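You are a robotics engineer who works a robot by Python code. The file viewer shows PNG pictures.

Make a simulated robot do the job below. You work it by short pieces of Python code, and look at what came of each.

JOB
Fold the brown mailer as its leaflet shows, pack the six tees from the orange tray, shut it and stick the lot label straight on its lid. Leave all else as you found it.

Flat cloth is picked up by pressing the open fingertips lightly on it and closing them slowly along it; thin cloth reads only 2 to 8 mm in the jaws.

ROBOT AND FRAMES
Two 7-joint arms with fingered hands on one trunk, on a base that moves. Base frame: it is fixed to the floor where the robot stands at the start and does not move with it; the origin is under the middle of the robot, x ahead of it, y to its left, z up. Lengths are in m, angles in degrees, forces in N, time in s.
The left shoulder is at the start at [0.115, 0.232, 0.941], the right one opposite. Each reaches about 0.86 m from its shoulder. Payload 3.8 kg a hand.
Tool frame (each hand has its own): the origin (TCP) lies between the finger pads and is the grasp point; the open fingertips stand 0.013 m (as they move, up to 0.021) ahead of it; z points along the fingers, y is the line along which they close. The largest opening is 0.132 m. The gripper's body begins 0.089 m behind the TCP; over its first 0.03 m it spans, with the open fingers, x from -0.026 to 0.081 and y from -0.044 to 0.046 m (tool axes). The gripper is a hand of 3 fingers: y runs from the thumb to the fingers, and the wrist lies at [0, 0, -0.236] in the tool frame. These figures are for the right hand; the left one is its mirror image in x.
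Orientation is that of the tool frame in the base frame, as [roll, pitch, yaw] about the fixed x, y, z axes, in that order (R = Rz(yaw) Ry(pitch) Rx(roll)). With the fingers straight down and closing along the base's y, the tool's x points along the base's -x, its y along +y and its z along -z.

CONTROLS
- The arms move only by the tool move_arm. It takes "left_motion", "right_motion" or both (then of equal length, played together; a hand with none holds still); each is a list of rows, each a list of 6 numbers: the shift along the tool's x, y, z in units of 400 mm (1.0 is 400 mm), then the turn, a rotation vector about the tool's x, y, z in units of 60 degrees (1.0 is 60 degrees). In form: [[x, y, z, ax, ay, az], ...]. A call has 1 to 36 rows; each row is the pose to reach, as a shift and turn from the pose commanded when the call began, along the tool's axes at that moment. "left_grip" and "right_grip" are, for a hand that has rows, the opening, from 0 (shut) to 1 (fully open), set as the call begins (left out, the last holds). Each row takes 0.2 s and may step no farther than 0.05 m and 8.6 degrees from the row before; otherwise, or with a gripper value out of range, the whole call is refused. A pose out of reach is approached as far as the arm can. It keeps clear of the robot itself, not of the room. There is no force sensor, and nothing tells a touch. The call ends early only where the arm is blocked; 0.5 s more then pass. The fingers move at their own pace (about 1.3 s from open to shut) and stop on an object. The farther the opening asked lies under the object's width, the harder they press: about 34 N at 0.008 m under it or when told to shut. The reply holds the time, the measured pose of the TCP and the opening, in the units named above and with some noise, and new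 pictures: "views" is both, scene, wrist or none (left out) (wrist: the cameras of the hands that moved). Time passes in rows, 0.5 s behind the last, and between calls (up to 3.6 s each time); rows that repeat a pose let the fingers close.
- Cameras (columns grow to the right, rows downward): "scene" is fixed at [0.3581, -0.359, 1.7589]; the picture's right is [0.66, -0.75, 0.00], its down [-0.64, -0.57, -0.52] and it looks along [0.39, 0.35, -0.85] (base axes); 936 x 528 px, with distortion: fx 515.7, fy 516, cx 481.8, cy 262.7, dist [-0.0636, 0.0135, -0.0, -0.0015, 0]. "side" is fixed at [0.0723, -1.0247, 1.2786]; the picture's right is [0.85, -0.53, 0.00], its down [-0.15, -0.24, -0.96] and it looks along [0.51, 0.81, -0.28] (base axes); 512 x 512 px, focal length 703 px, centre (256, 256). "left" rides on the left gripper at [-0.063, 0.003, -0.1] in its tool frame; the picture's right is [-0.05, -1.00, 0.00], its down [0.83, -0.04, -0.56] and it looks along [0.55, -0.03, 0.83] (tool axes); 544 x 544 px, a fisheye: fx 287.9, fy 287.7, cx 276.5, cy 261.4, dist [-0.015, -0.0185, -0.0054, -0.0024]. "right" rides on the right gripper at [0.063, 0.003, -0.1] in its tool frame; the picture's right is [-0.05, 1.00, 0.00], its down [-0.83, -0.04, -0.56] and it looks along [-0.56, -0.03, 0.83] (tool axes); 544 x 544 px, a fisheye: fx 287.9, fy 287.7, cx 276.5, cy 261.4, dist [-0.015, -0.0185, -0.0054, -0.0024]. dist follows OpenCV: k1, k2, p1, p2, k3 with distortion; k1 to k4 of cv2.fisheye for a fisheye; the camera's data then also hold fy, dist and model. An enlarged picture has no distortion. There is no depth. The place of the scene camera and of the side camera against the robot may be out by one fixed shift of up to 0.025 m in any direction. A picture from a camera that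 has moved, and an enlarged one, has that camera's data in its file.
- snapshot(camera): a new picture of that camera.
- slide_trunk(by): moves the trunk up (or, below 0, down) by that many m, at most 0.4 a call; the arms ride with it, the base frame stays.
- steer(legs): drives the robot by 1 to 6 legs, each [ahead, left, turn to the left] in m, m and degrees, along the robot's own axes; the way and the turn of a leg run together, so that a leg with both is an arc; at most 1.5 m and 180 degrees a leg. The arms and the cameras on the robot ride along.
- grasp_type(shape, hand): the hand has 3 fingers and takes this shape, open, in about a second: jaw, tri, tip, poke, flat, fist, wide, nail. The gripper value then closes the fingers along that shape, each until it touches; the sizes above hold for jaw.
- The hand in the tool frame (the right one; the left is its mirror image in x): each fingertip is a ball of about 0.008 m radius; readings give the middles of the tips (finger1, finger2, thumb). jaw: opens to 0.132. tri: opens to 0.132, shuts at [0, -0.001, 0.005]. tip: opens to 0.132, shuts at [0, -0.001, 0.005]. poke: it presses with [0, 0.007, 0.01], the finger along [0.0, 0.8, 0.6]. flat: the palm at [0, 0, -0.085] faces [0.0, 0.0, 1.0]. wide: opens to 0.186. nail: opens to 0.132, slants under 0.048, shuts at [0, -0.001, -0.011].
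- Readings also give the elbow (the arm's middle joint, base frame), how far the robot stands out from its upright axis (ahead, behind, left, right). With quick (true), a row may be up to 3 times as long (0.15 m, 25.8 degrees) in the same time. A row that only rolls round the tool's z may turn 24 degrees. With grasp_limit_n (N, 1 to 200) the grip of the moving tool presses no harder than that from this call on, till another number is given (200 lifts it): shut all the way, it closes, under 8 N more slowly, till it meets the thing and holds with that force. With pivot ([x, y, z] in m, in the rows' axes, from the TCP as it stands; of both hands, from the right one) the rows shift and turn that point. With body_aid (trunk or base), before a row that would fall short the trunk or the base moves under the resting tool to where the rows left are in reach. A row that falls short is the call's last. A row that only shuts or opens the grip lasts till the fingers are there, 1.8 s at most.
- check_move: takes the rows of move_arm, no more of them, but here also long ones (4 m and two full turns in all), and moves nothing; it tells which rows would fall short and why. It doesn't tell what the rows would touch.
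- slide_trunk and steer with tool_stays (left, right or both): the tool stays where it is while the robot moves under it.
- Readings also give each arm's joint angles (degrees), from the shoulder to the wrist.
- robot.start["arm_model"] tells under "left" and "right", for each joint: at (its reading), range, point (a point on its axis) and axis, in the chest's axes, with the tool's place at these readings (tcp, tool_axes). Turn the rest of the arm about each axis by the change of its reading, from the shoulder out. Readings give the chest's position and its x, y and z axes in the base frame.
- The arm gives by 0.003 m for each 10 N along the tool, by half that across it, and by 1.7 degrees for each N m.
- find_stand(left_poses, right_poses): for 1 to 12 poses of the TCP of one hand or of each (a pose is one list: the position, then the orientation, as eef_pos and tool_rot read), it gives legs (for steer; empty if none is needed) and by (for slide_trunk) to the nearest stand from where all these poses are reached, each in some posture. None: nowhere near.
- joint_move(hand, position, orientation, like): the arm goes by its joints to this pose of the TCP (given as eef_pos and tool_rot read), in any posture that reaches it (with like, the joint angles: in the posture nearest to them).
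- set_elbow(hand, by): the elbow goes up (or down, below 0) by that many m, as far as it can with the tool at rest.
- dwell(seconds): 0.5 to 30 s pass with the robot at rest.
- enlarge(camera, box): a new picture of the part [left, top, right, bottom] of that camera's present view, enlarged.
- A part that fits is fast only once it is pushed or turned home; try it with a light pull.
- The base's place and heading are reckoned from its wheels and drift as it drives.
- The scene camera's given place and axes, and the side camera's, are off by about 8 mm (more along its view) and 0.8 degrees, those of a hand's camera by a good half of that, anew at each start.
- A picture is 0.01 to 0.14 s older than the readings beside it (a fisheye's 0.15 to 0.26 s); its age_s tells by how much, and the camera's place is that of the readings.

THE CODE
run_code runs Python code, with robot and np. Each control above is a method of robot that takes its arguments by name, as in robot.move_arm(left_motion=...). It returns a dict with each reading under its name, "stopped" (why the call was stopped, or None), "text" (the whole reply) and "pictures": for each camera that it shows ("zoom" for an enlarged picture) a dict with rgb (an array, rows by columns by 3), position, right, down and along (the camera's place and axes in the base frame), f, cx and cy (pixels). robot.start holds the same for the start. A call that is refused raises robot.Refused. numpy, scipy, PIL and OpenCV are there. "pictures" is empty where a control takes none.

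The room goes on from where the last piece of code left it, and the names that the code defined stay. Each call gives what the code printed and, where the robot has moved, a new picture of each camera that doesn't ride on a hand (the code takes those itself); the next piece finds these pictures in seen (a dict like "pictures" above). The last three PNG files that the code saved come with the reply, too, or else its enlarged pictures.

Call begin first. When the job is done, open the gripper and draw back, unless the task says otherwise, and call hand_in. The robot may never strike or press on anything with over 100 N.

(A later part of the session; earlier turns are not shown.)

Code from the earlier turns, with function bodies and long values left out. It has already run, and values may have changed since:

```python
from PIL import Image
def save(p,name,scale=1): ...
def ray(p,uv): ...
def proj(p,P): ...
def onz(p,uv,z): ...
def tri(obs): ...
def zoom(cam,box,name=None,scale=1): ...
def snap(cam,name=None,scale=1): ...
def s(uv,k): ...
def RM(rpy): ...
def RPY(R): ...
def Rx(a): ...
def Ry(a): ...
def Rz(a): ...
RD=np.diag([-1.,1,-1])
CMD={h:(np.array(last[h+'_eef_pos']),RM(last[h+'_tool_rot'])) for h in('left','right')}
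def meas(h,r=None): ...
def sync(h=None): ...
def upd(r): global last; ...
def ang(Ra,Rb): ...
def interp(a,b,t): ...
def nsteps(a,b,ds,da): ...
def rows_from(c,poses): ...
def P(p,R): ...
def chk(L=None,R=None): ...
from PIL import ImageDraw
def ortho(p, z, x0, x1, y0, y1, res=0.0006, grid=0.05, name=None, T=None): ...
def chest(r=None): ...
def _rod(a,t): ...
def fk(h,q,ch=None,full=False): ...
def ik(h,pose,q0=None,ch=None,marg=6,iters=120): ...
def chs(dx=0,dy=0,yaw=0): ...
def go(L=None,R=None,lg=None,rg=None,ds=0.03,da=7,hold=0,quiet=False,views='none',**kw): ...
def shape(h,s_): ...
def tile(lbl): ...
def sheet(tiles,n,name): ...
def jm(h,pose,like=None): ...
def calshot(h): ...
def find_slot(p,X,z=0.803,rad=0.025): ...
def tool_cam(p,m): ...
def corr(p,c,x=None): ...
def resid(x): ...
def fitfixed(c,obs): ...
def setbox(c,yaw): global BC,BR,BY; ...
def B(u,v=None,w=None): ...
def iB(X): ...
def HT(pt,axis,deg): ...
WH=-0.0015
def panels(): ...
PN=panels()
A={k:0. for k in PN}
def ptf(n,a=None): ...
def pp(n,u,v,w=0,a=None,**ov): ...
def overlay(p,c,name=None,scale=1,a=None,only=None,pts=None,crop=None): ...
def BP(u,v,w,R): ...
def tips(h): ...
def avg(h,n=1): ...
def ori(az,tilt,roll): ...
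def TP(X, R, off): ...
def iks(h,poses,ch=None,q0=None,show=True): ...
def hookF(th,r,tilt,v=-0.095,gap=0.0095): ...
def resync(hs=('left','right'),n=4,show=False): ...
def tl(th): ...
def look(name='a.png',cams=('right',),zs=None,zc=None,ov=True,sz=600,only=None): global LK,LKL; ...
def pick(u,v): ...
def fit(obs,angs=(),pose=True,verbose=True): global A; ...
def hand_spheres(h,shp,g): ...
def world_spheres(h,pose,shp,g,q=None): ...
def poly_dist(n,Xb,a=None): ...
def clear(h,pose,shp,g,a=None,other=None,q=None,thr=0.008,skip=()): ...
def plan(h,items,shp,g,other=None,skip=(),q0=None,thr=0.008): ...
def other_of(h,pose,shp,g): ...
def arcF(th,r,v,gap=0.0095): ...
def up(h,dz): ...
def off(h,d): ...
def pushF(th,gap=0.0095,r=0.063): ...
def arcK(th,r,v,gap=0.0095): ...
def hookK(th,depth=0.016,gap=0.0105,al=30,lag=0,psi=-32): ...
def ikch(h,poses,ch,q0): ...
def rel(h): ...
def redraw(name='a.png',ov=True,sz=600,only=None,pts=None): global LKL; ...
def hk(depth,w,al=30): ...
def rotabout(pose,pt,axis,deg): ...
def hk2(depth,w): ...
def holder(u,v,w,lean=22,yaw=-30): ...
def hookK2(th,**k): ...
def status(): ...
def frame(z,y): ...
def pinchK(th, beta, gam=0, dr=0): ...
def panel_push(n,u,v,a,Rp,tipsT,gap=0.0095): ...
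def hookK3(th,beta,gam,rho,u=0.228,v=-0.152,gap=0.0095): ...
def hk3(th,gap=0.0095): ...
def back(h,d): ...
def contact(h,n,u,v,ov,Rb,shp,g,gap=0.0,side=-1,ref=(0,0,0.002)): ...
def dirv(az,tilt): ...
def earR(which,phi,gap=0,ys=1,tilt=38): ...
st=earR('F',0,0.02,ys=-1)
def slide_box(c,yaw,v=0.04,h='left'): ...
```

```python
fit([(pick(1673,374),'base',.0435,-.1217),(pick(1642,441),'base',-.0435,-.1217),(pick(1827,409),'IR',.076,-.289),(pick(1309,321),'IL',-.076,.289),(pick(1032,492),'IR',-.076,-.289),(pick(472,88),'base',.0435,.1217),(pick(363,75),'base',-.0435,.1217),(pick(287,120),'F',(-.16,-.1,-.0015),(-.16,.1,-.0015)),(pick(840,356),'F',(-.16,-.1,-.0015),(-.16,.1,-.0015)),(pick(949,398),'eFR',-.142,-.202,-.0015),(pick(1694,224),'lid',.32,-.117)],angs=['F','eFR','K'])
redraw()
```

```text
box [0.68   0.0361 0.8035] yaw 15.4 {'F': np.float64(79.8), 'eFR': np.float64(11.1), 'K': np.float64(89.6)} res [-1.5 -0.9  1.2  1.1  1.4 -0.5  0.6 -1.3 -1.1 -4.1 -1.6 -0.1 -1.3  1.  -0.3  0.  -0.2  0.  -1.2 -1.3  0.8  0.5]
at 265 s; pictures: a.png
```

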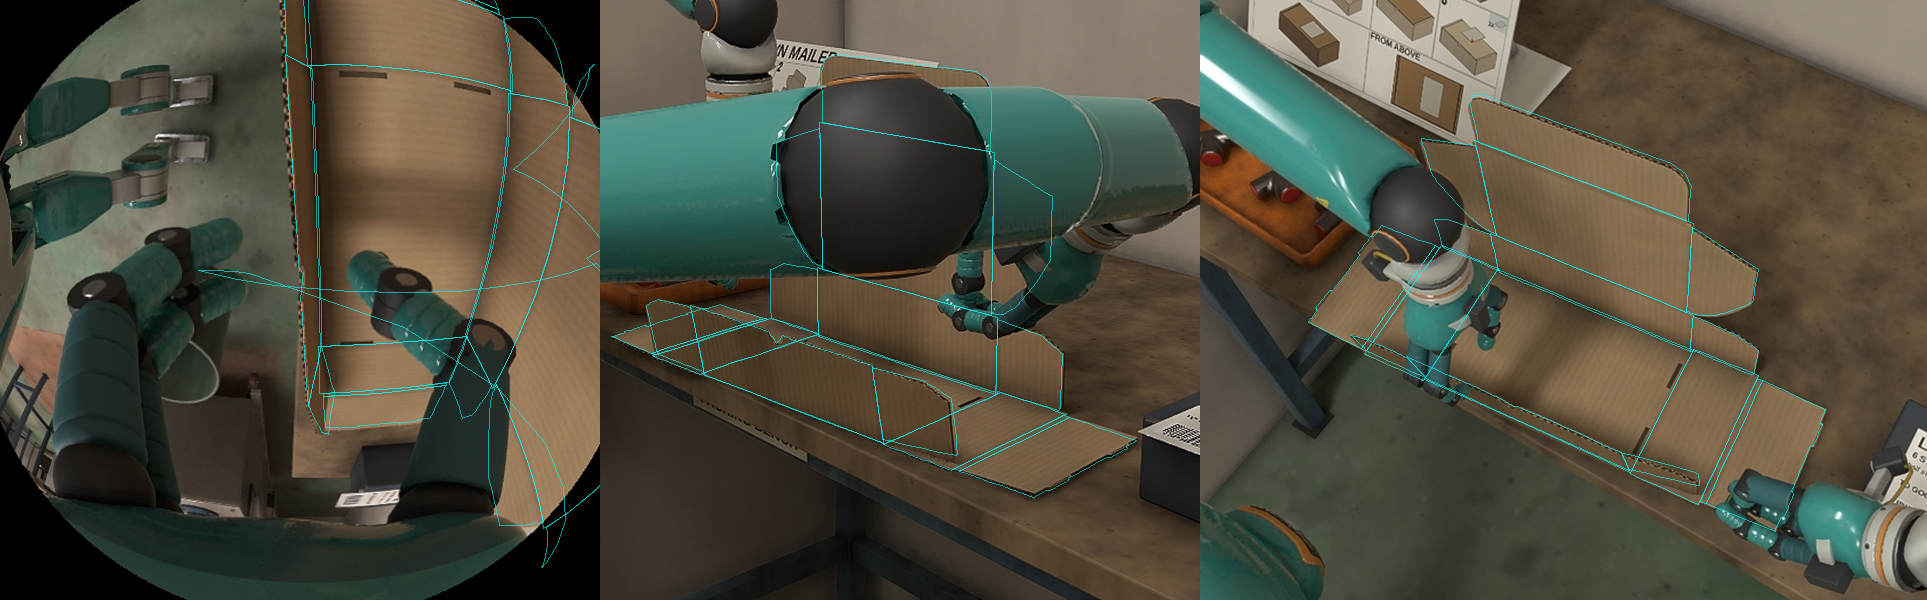

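```python
HLf=lambda w:BP(-0.02,0.02,w,RD)
plan('left',[(HLf(0.013),{'F':90})],'jaw',0.85,skip=('base',),thr=0.02)
go(L=[BP(-0.06,0.04,0.13,Rz(45)@RD),BP(-0.025,0.02,0.12,RD)],lg=0.85,quiet=True)
go(L=HLf(0.03),quiet=True); resync(('left',),1)
go(L=HLf(0.0105),ds=0.006,hold=1)
setbox([0.672,0.025,BC[2]],9.5)
go(L=HLf(0.0105),ds=0.004,da=1,hold=1)
look(cams=('left',),zs=[90,130,410,420],zc=[290,100,590,420])
```

```text
{'F': 90} [115  38 -90  94 -86  75  -1]  m39 ['lid/cam 15', 'table/f+tip 3']
resync left [-1.  -1.2 -2.6] 0.24
L box [-0.0222  0.0165  0.0137] err [-2.2 -3.5  3.2] 0.2 w 0.1124 J [ 124   38 -101   95  -78   66   -2] elb [0.55 0.3  1.17]
R box [-0.126  -0.2532  0.1669] err [-0.1  1.5 -1.1] 0.0 w 0.0001 J [ 45 104 -24 104 -26  70 -86] elb [ 0.38 -0.53  1.15]
L box [-0.021   0.0178  0.0118] err [-1.  -2.2  1.3] 0.5 w 0.1129 J [ 124   37 -101   95  -78   67   -6] elb [0.55 0.3  1.16]
R box [-0.0897 -0.2552  0.1667] err [-0.2  1.4 -1.3] 0.0 w 0.0001 J [ 45 104 -24 104 -26  70 -86] elb [ 0.38 -0.53  1.15]
at 272 s; pictures: scene, side, a.png
```

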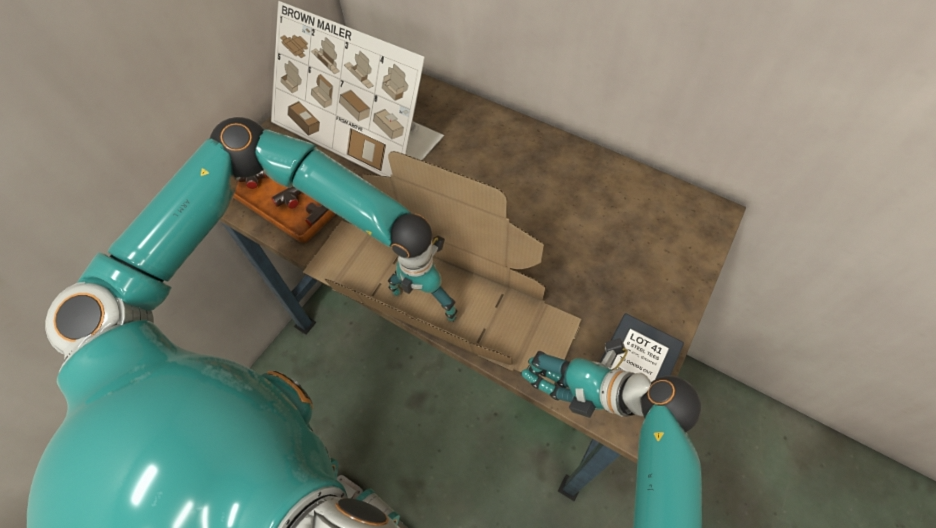

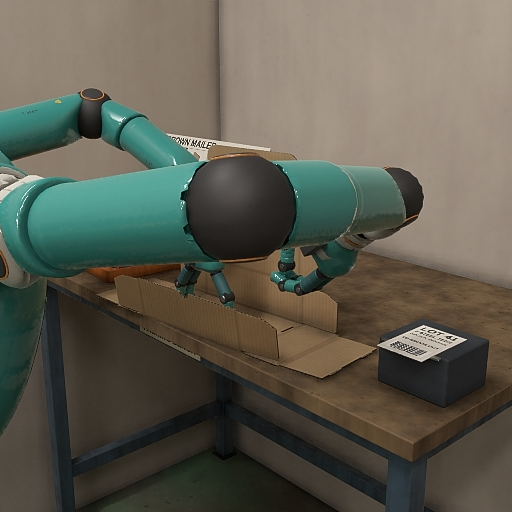

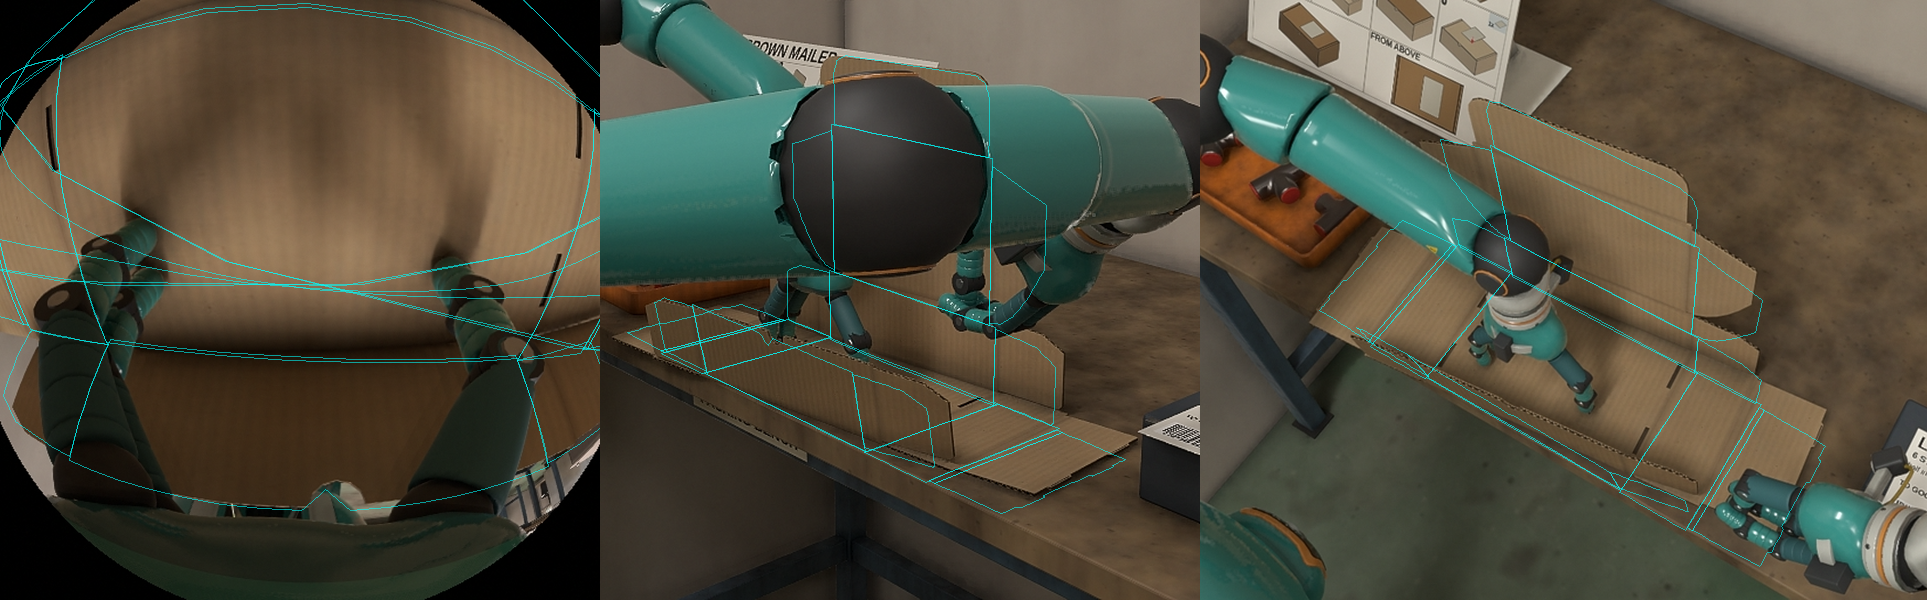

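```python
def overlay(p,c,name=None,scale=1,a=None,only=None,pts=None,crop=None):
    q=corr(p,c); I=Image.fromarray(p['rgb'].astype(np.uint8)); I=I.resize((int(I.width*scale),int(I.height*scale)),Image.LANCZOS); d=ImageDraw.Draw(I,'RGBA')
    for n in PN:
        if only is not None and n not in only: continue
        poly=PN[n][3]; X=np.array([pp(n,u,v,0,a) for u,v in poly+poly[:1]])
        X=B(np.vstack([np.linspace(X[i],X[i+1],12) for i in range(len(X)-1)]))
        dd=X-q['position']; ok=(dd@q['along'])/np.linalg.norm(dd,axis=1)>0.35
        uv=(proj(q,X)+.5)*scale-.5
        for i in range(len(uv)-1):
            if ok[i] and ok[i+1]: d.line([tuple(uv[i]),tuple(uv[i+1])],fill=(0,255,255,130),width=1)
    if pts is not None:
        for t in (proj(q,pts)+.5)*scale-.5: d.ellipse([t[0]-3,t[1]-3,t[0]+3,t[1]+3],outline=(255,0,255,255))
    if crop: I=I.crop(crop)
    if name: I.save(name)
    return I
go(L=up('left',0.012),quiet=True)
setbox([0.68,0.0361,BC[2]],15.4)
go(L=HLf(0.022),quiet=True); resync(('left',),1)
go(L=HLf(0.003),ds=0.006,hold=1)
def earR(which,phi,gap=0,ys=-1,tilt=38,r=0.06):
    sg=-1 if which=='F' else 1
    az=90+sg*np.interp(phi,[0,60,130],[12,5,-5] if which=='F' else [3,0,-5])
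    return contact('right','e'+which+'R',sg*0.119,-0.125-r,{'e'+which+'R':phi},frame(dirv(az,tilt),[0,0,ys]),'jaw',0,gap)
oth=other_of('left',CMD['left'],'jaw',0.85)
A['F']=90
for wch in 'FK':
    plan('right',[(earR(wch,t,gap=0.015*(t==0)),{'e'+wch+'R':t}) for t in (0,30,60,95,135)],'jaw',0,oth,thr=0.012)
def wallR(th,gap=0): return contact('right','F',-0.081-0.06,-0.085,{'F':th},frame(dirv(50,45),[0,0,-1]),'jaw',0,gap)
plan('right',[(wallR(t),{'F':t}) for t in (80,100,115)],'jaw',0,oth,thr=0.012)
A['F']=80
```

```text
resync left [-0.6 -0.9  0.2] 0.14
L box [-0.021   0.0169  0.0119] err [-1.  -3.1  8.9] 0.1 w 0.1123 J [ 123   37 -101   94  -78   66   -2] elb [0.55 0.3  1.17]
R box [-0.1256 -0.253   0.167 ] err [ 0.5  1.6 -1. ] 0.0 w 0.0001 J [ 45 104 -25 104 -26  70 -86] elb [ 0.38 -0.53  1.15]
{'eFR': 0} [ 41  89 -32 113 -46  50 -77]  m30 ['OTHER f+tip/th1 150']
{'eFR': 30} [ 55  81 -40 101 -49  59 -77]  m42 ['eFR/f+tip -0', 'OTHER f+tip/th1 132']
{'eFR': 60} [ 66  75 -49  94 -48  63 -79]  m49 ['eFR/f+tip 0', 'OTHER f+tip/th1 109']
{'eFR': 95} [ 74  70 -56  90 -48  64 -80]  m50 ['eFR/f-tip 0', 'OTHER f+tip/th1 72']
{'eFR': 135} [ 78  66 -60  90 -49  64 -80]  m50 ['eFR/f-tip 0', 'OTHER f+tip/th1 35']
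{'eKR': 0} [  99   37  -83   11  -30   95 -110] FAIL e0.005 a2 m7 ['OTHER f-tip/th1 173']
{'eKR': 30} [ 87  56 -63  51 -44  83 -96]  m31 ['eKR/f-tip 0', 'OTHER f-tip/th1 146']
{'eKR': 60} [ 83  63 -62  68 -43  73 -89]  m40 ['eKR/f-tip 0', 'OTHER f-tip/th1 116']
{'eKR': 95} [ 80  65 -60  81 -47  64 -80]  m49 ['eKR/f+tip -0', 'OTHER f-tip/th1 74']
{'eKR': 135} [ 81  64 -61  85 -50  58 -74]  m55 ['eKR/f+tip 0', 'DR/cam 6', 'OTHER f-tip/th1 45']
{'F': 80} [  41   69  -21  141 -114   58    9]  m2 ['F/f+tip 0', 'OTHER f+tip/th1 76']
{'F': 100} [  50   74  -31  137 -112   52   11]  m5 ['F/f+tip 0', 'OTHER f+tip/th1 60']
{'F': 115} [  55   75  -36  134 -111   50   11]  m8 ['F/f+tip 0', 'OTHER f+tip/th1 48']
at 275 s; pictures: scene, side
```

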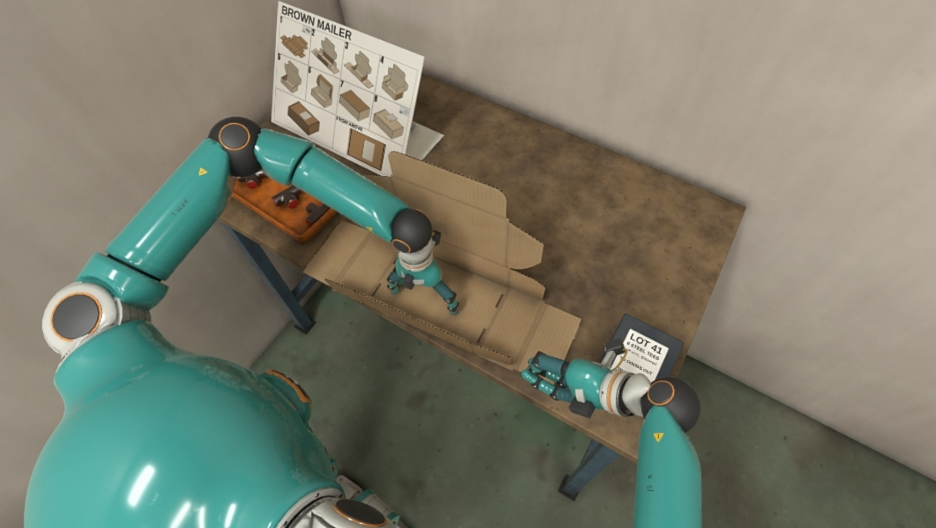

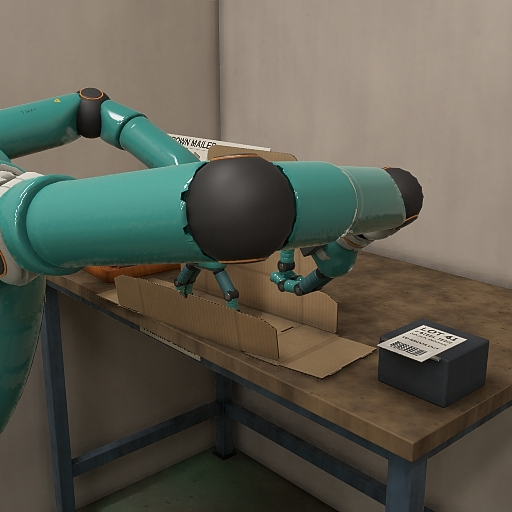

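```python
def wallR(th,gap=0): return contact('right','F',-0.081-0.06,-0.095,{'F':th},frame(dirv(65,45),[0,0,-1]),'jaw',0,gap)
st=wallR(80,0.02)
go(R=[P(st[0]+[0,0,0.08],st[1]),st],quiet=True)
go(R=[wallR(t) for t in range(80,110,4)],ds=0.012,hold=3)
go(R=[wallR(t) for t in (100,90,80)]+[wallR(80,0.015)],ds=0.012,hold=2)
A['F']=90
look(cams=('right',),zs=[150,230,400,420],zc=[420,250,600,420])
```

```text
L box [-0.0209  0.0164  0.0122] err [-0.9 -3.6  9.2] 0.1 w 0.1108 J [ 124   37 -101   94  -78   66   -2] elb [0.55 0.3  1.16]
R box [-0.082  -0.0941  0.0647] err [0.1 2.2 1.5] 0.1 w 0.0001 J [ 62  82 -43 128 -85  44 -20] elb [ 0.46 -0.5   1.06]
L box [-0.0218  0.0163  0.0127] err [-1.8 -3.7  9.7] 0.3 w 0.1128 J [ 124   37 -101   94  -78   67   -2] elb [0.55 0.3  1.16]
R box [-0.1264 -0.0967  0.0524] err [ 0.4 -0.4 -0.5] 0.2 w 0.0001 J [ 55  88 -42 136 -89  38 -17] elb [ 0.43 -0.52  1.07]
at 283 s; pictures: scene, side, a.png
```

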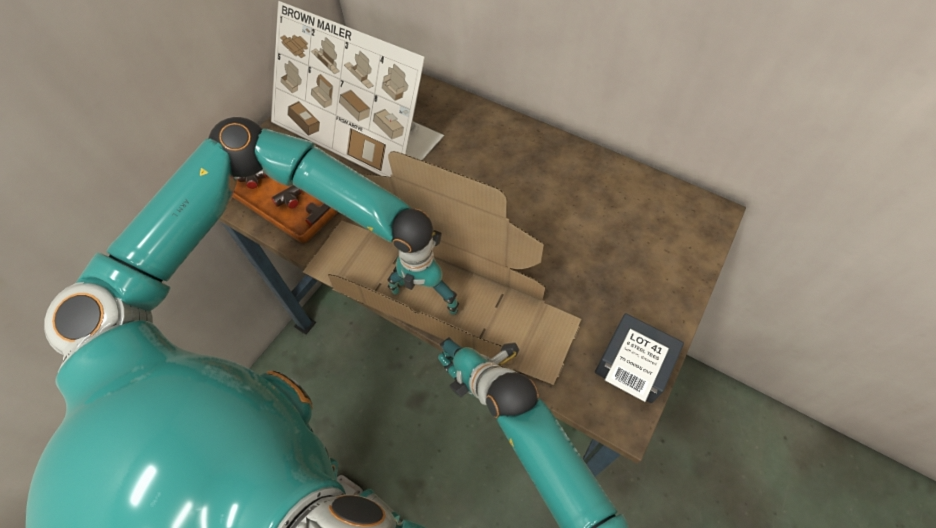

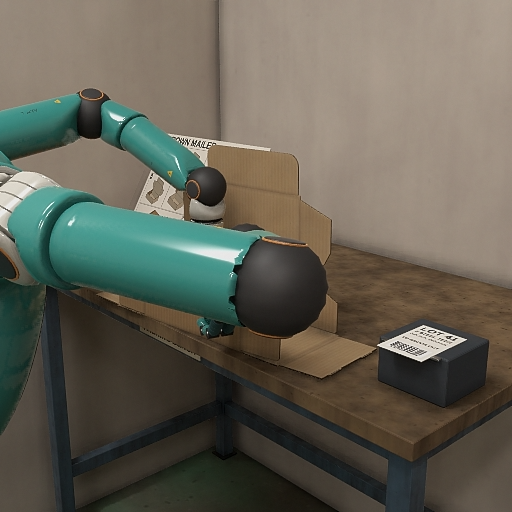

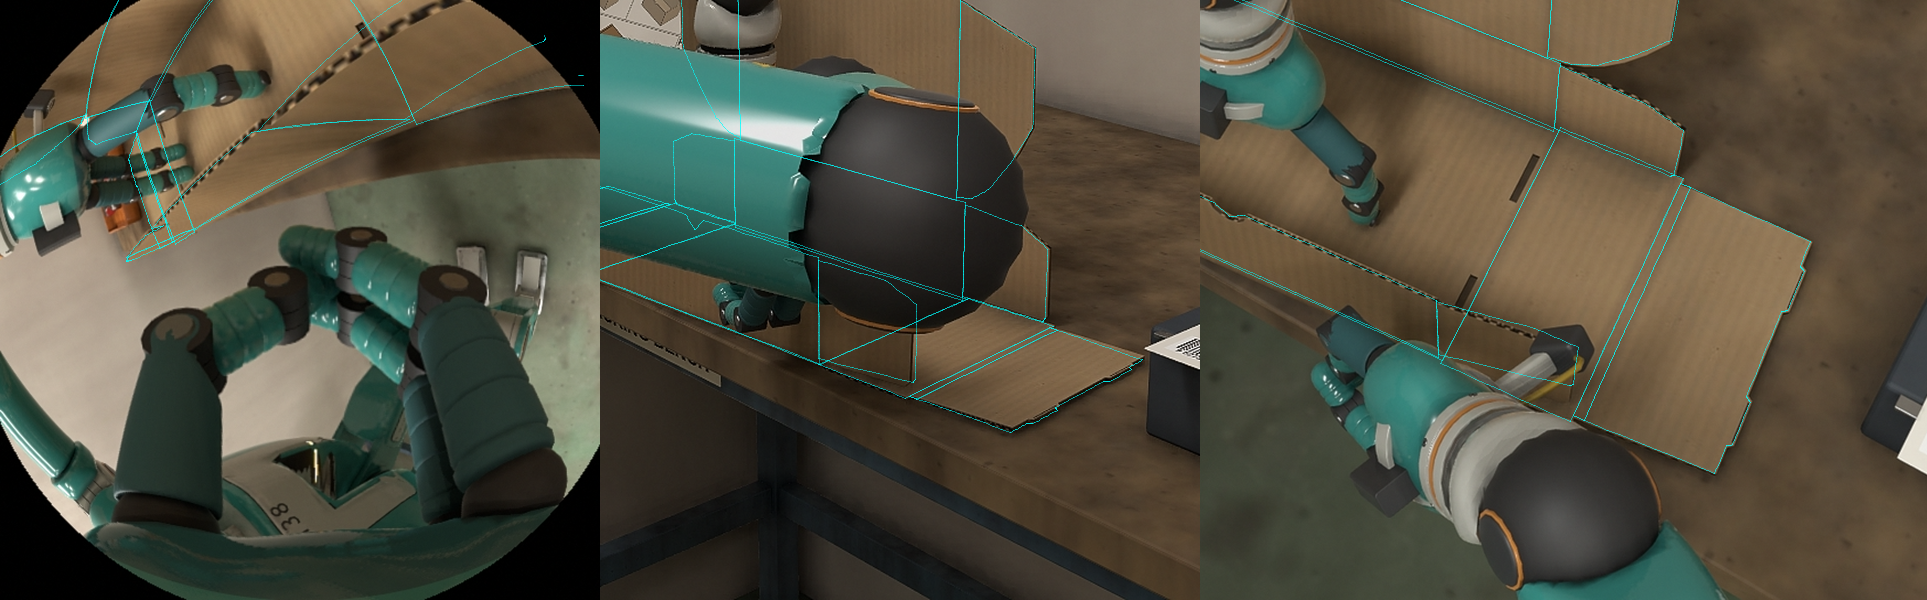

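```python
A['eFR']=7
go(R=[earR('F',5,0.025),earR('F',5,0.008)],ds=0.02,quiet=True)
go(R=[earR('F',t) for t in range(6,72,5)],ds=0.01,hold=2)
A['eFR']=68
look(cams=('right','left'),zc=[420,250,600,420])
```

```text
L box [-0.0201  0.0174  0.013 ] err [-0.1 -2.6 10. ] 0.2 w 0.1113 J [ 123   37 -101   94  -78   66   -2] elb [0.54 0.3  1.16]
R box [-0.0282 -0.1581  0.0374] err [ 0.4  0.4 -0.3] 0.4 w 0.0001 J [ 63  69 -40  92 -56  68 -74] elb [ 0.48 -0.47  1.  ]
at 288 s; pictures: scene, side, a.png
```

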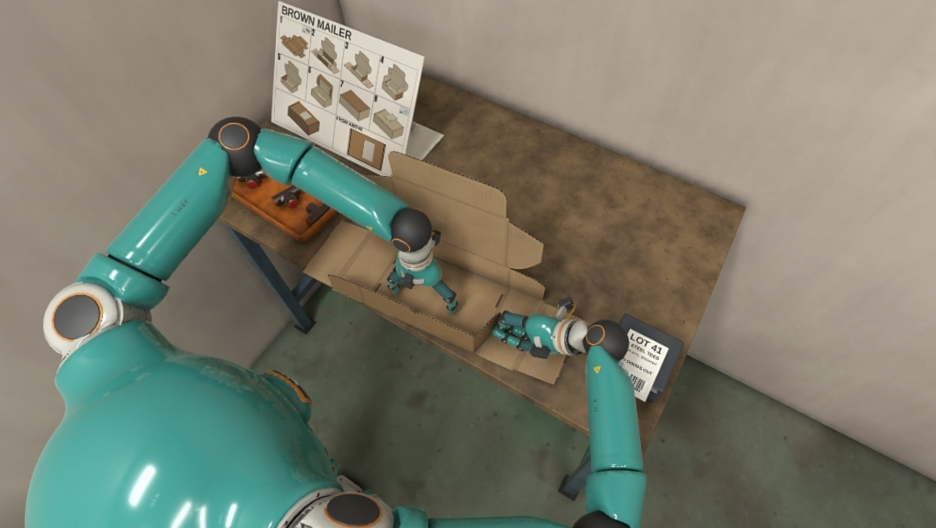

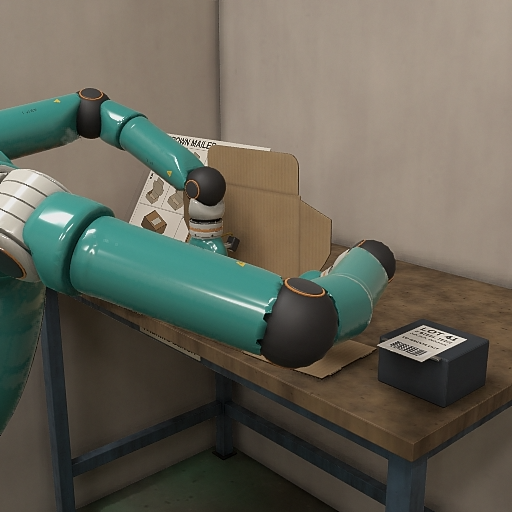

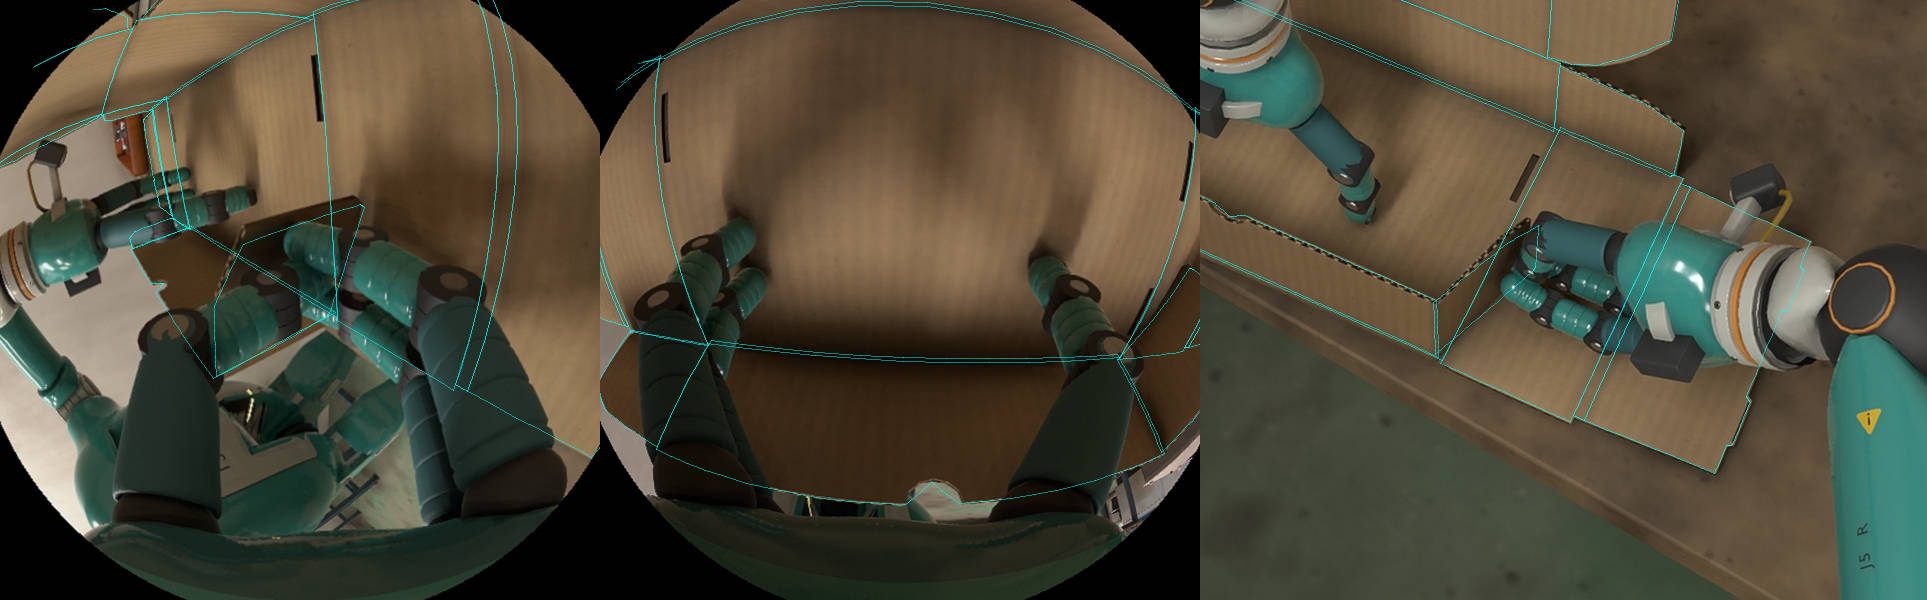

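```python
go(R=[earR('F',t) for t in range(75,131,5)],ds=0.01,hold=4)
A['eFR']=132
look('b.png',cams=('right','left'),zc=[420,250,600,420])
go(R=[earR('F',t) for t in range(120,80,-10)]+[earR('F',85,0.025)],ds=0.015,hold=2)
A['eFR']=90
look(cams=('right','left'),zc=[420,250,600,420])
```

```text
L box [-0.02    0.0173  0.013 ] err [-0.  -2.7 10. ] 0.2 w 0.1114 J [ 123   37 -101   94  -78   66   -2] elb [0.54 0.3  1.16]
R box [-0.0227 -0.1008  0.0369] err [ 1.5  0.  -0.8] 0.3 w 0.0001 J [ 70  61 -44  89 -59  72 -74] elb [ 0.52 -0.43  0.99]
L box [-0.02    0.0173  0.013 ] err [-0.  -2.7 10. ] 0.2 w 0.1114 J [ 123   37 -101   94  -78   66   -2] elb [0.55 0.3  1.17]
R box [-0.0234 -0.1666  0.0375] err [ 1.   0.7 -0.2] 0.3 w 0.0001 J [ 64  68 -41  88 -55  72 -78] elb [ 0.49 -0.46  1.01]
at 298 s; pictures: scene, side, b.png, a.png
```

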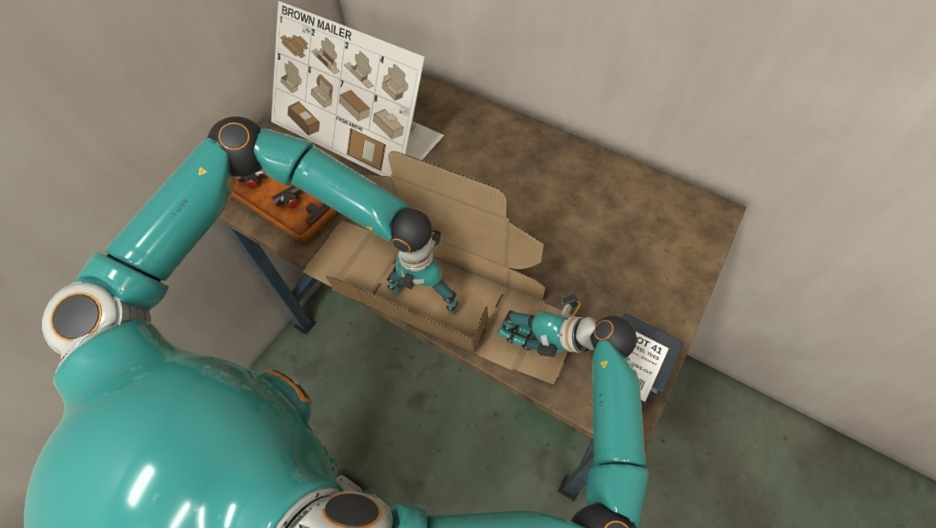

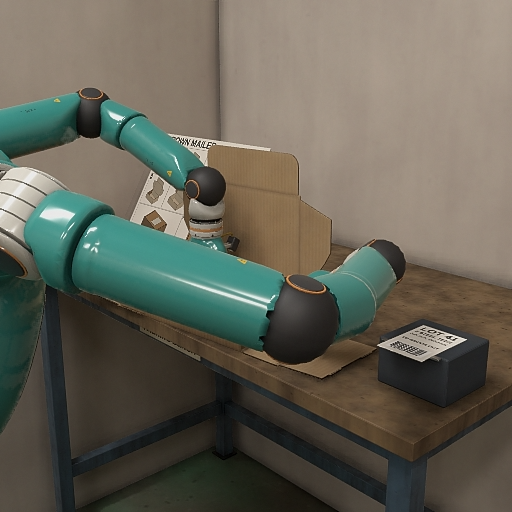

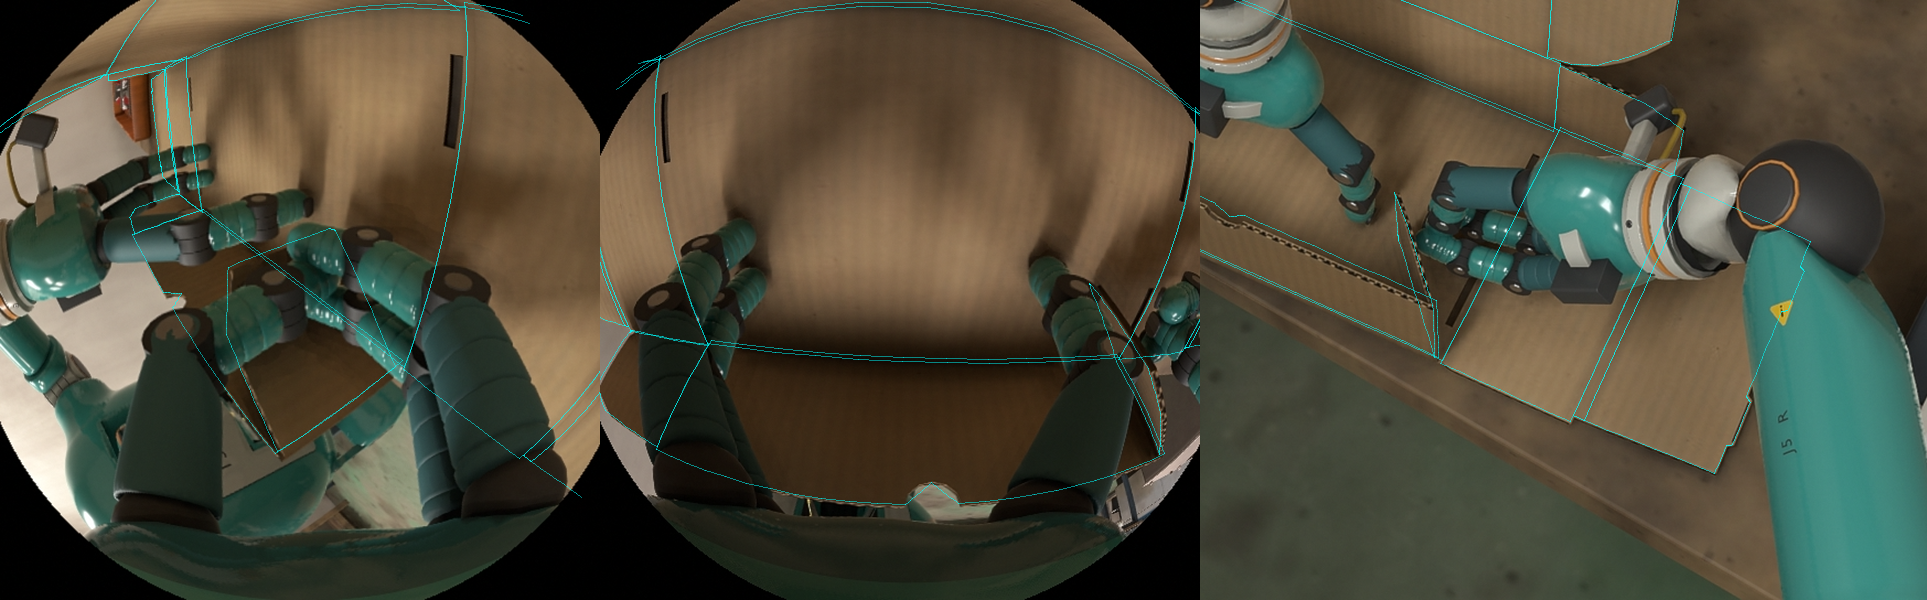

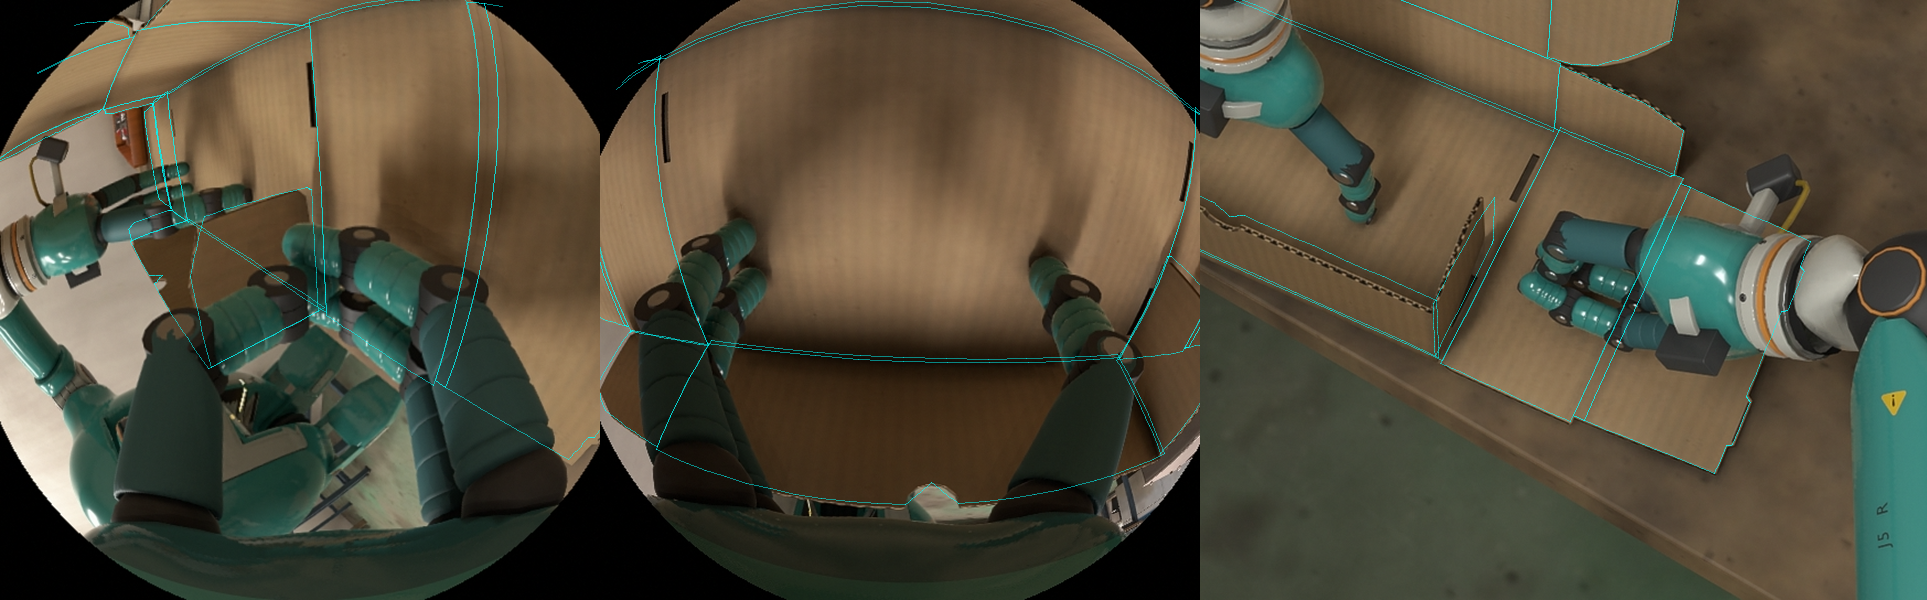

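```python
A.update(eFR=96,F=87)
def earK(phi,gap=0,r=0.06):
    az=np.interp(phi,[0,40,130],[80,88,85])
    return contact('right','eKR',0.119,-0.125-r,{'eKR':phi},frame(dirv(az,38),[0,0,-1]),'jaw',0,gap)
st=earK(0,0.012); R0_=BR.T@st[1]; s0=iB(st[0]); print(s0)
pre=[BP(-0.02,-0.235,0.045,R0_),BP(0.08,-0.232,0.042,R0_),BP(s0[0],-0.225,0.04,R0_),st]
plan('right',[(p,{}) for p in pre]+[(earK(t),{'eKR':t}) for t in (0,15,30,60,95,128)],'jaw',0,oth,thr=0.015)
```

```text
[ 0.1202 -0.1866  0.0374]
{} [ 64  77 -45  85 -45  67 -83]  m46 ['OTHER f-tip/th1 171']
{} [ 84  62 -61  54 -42  76 -90]  m38 ['OTHER f-tip/th1 188']
{} [ 92  51 -67  33 -40  82 -97]  m30 ['OTHER f-tip/th1 202']
{} [ 89  52 -64  44 -43  75 -90]  m38 ['eKR/f-2 12', 'OTHER f-tip/th1 172']
{'eKR': 0} [ 88  55 -63  51 -43  73 -88]  m40 ['eKR/f-2 0', 'OTHER f-tip/th1 164']
{'eKR': 15} [ 86  59 -64  55 -42  74 -90]  m40 ['eKR/f-tip -0', 'SR/f-2 15', 'TR/f-2 15', 'OTHER f-tip/th1 155']
{'eKR': 30} [ 86  60 -64  59 -42  75 -91]  m39 ['eKR/f-tip 0', 'OTHER f-tip/th1 145']
{'eKR': 60} [ 82  65 -63  71 -43  70 -87]  m44 ['eKR/f-tip 0', 'OTHER f-tip/th1 116']
{'eKR': 95} [ 80  66 -61  82 -46  62 -80]  m51 ['eFR/f-tip 10', 'eKR/f+tip 0', 'OTHER f-tip/th1 74']
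{'eKR': 128} [ 80  64 -61  85 -50  59 -75]  m55 ['eFR/f-2 5', 'eKR/f+tip -0', 'DR/cam 11', 'OTHER f-tip/th1 48']
at 298 s; pictures: none, as the robot has not moved
```

```python
go(R=pre,ds=0.025,quiet=True)
go(R=[earK(t) for t in range(0,66,5)],ds=0.008,hold=1)
A['eKR']=65
look('b.png',cams=('right','left'),zc=[420,220,600,390])
go(R=[earK(t) for t in range(70,128,4)],ds=0.01,hold=4)
go(R=[earK(t) for t in range(120,80,-10)]+[earK(85,0.03)],ds=0.015,hold=2)
A['eKR']=92
look(cams=('right','left'),zc=[420,220,600,390])
```

```text
L box [-0.0218  0.0184  0.0127] err [-1.8 -1.6  9.7] 0.2 w 0.1124 J [ 123   37 -101   94  -78   66   -2] elb [0.54 0.3  1.17]
R box [ 0.0345 -0.165   0.0384] err [1.2 0.9 0.3] 0.2 w 0.0001 J [ 72  60 -42  73 -58  77 -79] elb [ 0.53 -0.42  1.  ]
L box [-0.0215  0.0184  0.0127] err [-1.5 -1.6  9.7] 0.2 w 0.1124 J [ 123   37 -101   94  -78   66   -2] elb [0.55 0.3  1.17]
R box [ 0.0244 -0.104   0.0373] err [ 1.2  0.3 -0.9] 0.2 w 0.0001 J [ 72  59 -45  84 -61  66 -69] elb [ 0.52 -0.42  0.99]
L box [-0.0215  0.0184  0.0127] err [-1.5 -1.6  9.7] 0.2 w 0.1124 J [ 123   37 -101   94  -78   66   -2] elb [0.55 0.3  1.17]
R box [ 0.0271 -0.1722  0.0389] err [2.1 1.1 0.7] 0.3 w 0.0001 J [ 71  62 -42  75 -57  75 -79] elb [ 0.52 -0.43  1.  ]
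at 315 s; pictures: scene, side, b.png, a.png
```

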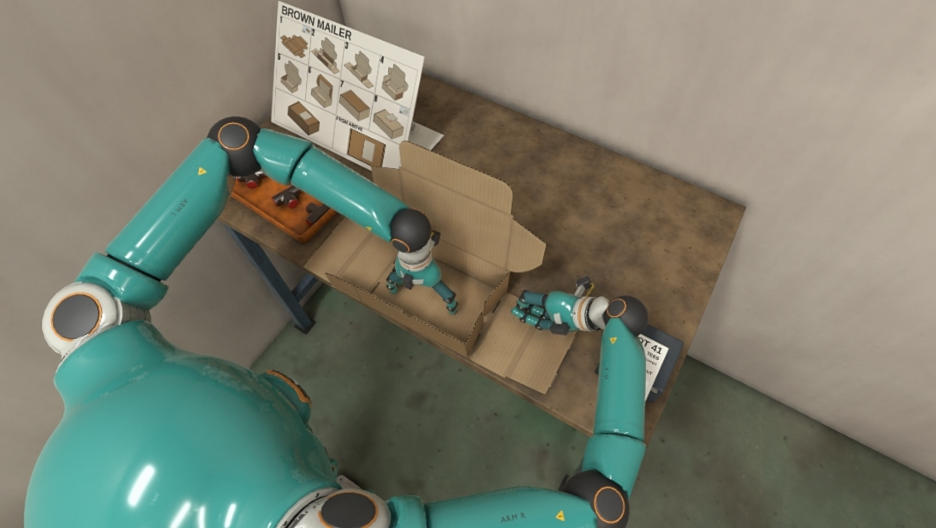

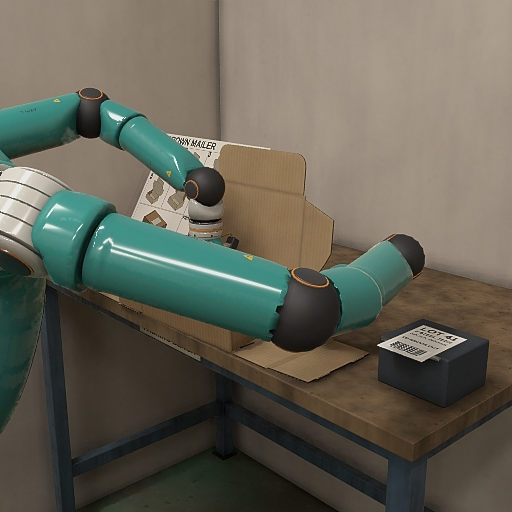

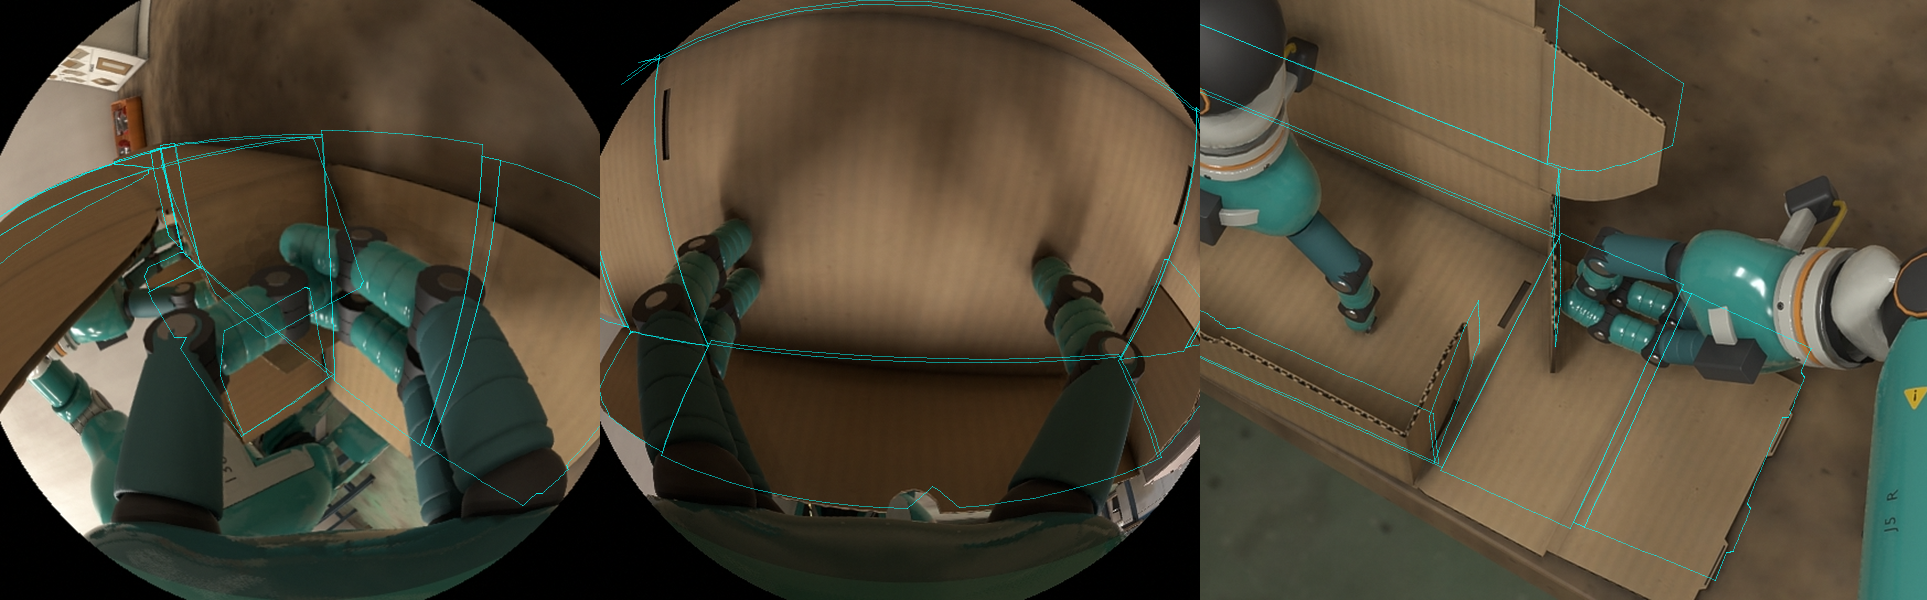

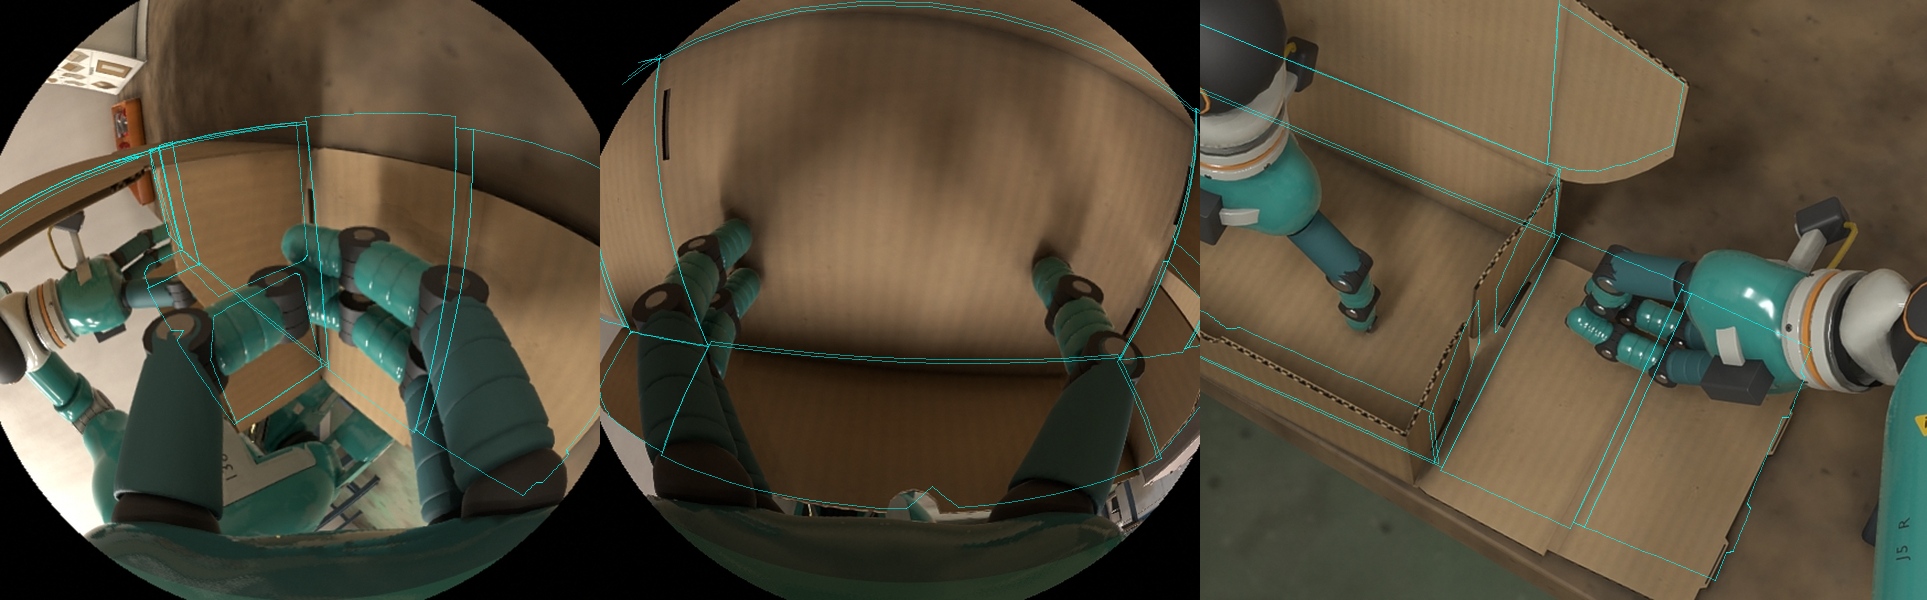

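```python
fit([(pick(1697,612),'IR',-.076,-.289)][:0]+[(pick(1545,555),'SR',-.083,-.207),(pick(1795,386),'IR',.076,-.289),(pick(1420,488),'SR',-.083,-.128),(pick(667,125),'base',.0435,.1217),(pick(1408,435),'F',-.16,-.125,-.0015),(pick(1467,323),'eFR',-.142,-.202,-.0015),(pick(1477,290),'eKR',.142,-.202,-.0015),(pick(1557,176),'K',.16,-.125,-.0015),(pick(1688,86),'DR',.289,-.186),(pick(910,508),'F',-.16,.01)][:9],angs=['F','K','eFR','eKR'])
SCN=corr(robot.start['pictures']['scene'],'scene'); SID=corr(robot.start['pictures']['side'],'side')
for nm,a,b in(('leaflet BR',(401,184),(222,269)),('leaflet TR',(425,57),(271,148)),('foot',(444,136),(281,254)),('tray FR',(304,238),(107,273)),('tray BR',(360,181),(184,257))):
    print(nm,*tri([(SCN,a),(SID,b)]))
redraw()
```

```text
box [0.6716 0.0363 0.8035] yaw 12.2 {'F': np.float64(87.0), 'K': np.float64(84.4), 'eFR': np.float64(94.8), 'eKR': np.float64(97.7)} res [ 0.6  0.4 -2.3  1.2  1.6  0.   1.3 -1.4  0.7  0.2 -0.2  0.5 -0.2  0.2 -1.4 -2.4 -0.5  0.1]
leaflet BR [0.838  0.3086 0.8038] [0.0027 0.0027]
leaflet TR [0.9826 0.3316 1.0674] [0.0001 0.0001]
foot [1.0215 0.3387 0.8041] [0.0021 0.0021]
tray FR [0.5788 0.3449 0.828 ] [0.0044 0.0044]
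tray BR [0.7716 0.3718 0.8268] [0.0011 0.0011]
at 315 s; pictures: a.png
```

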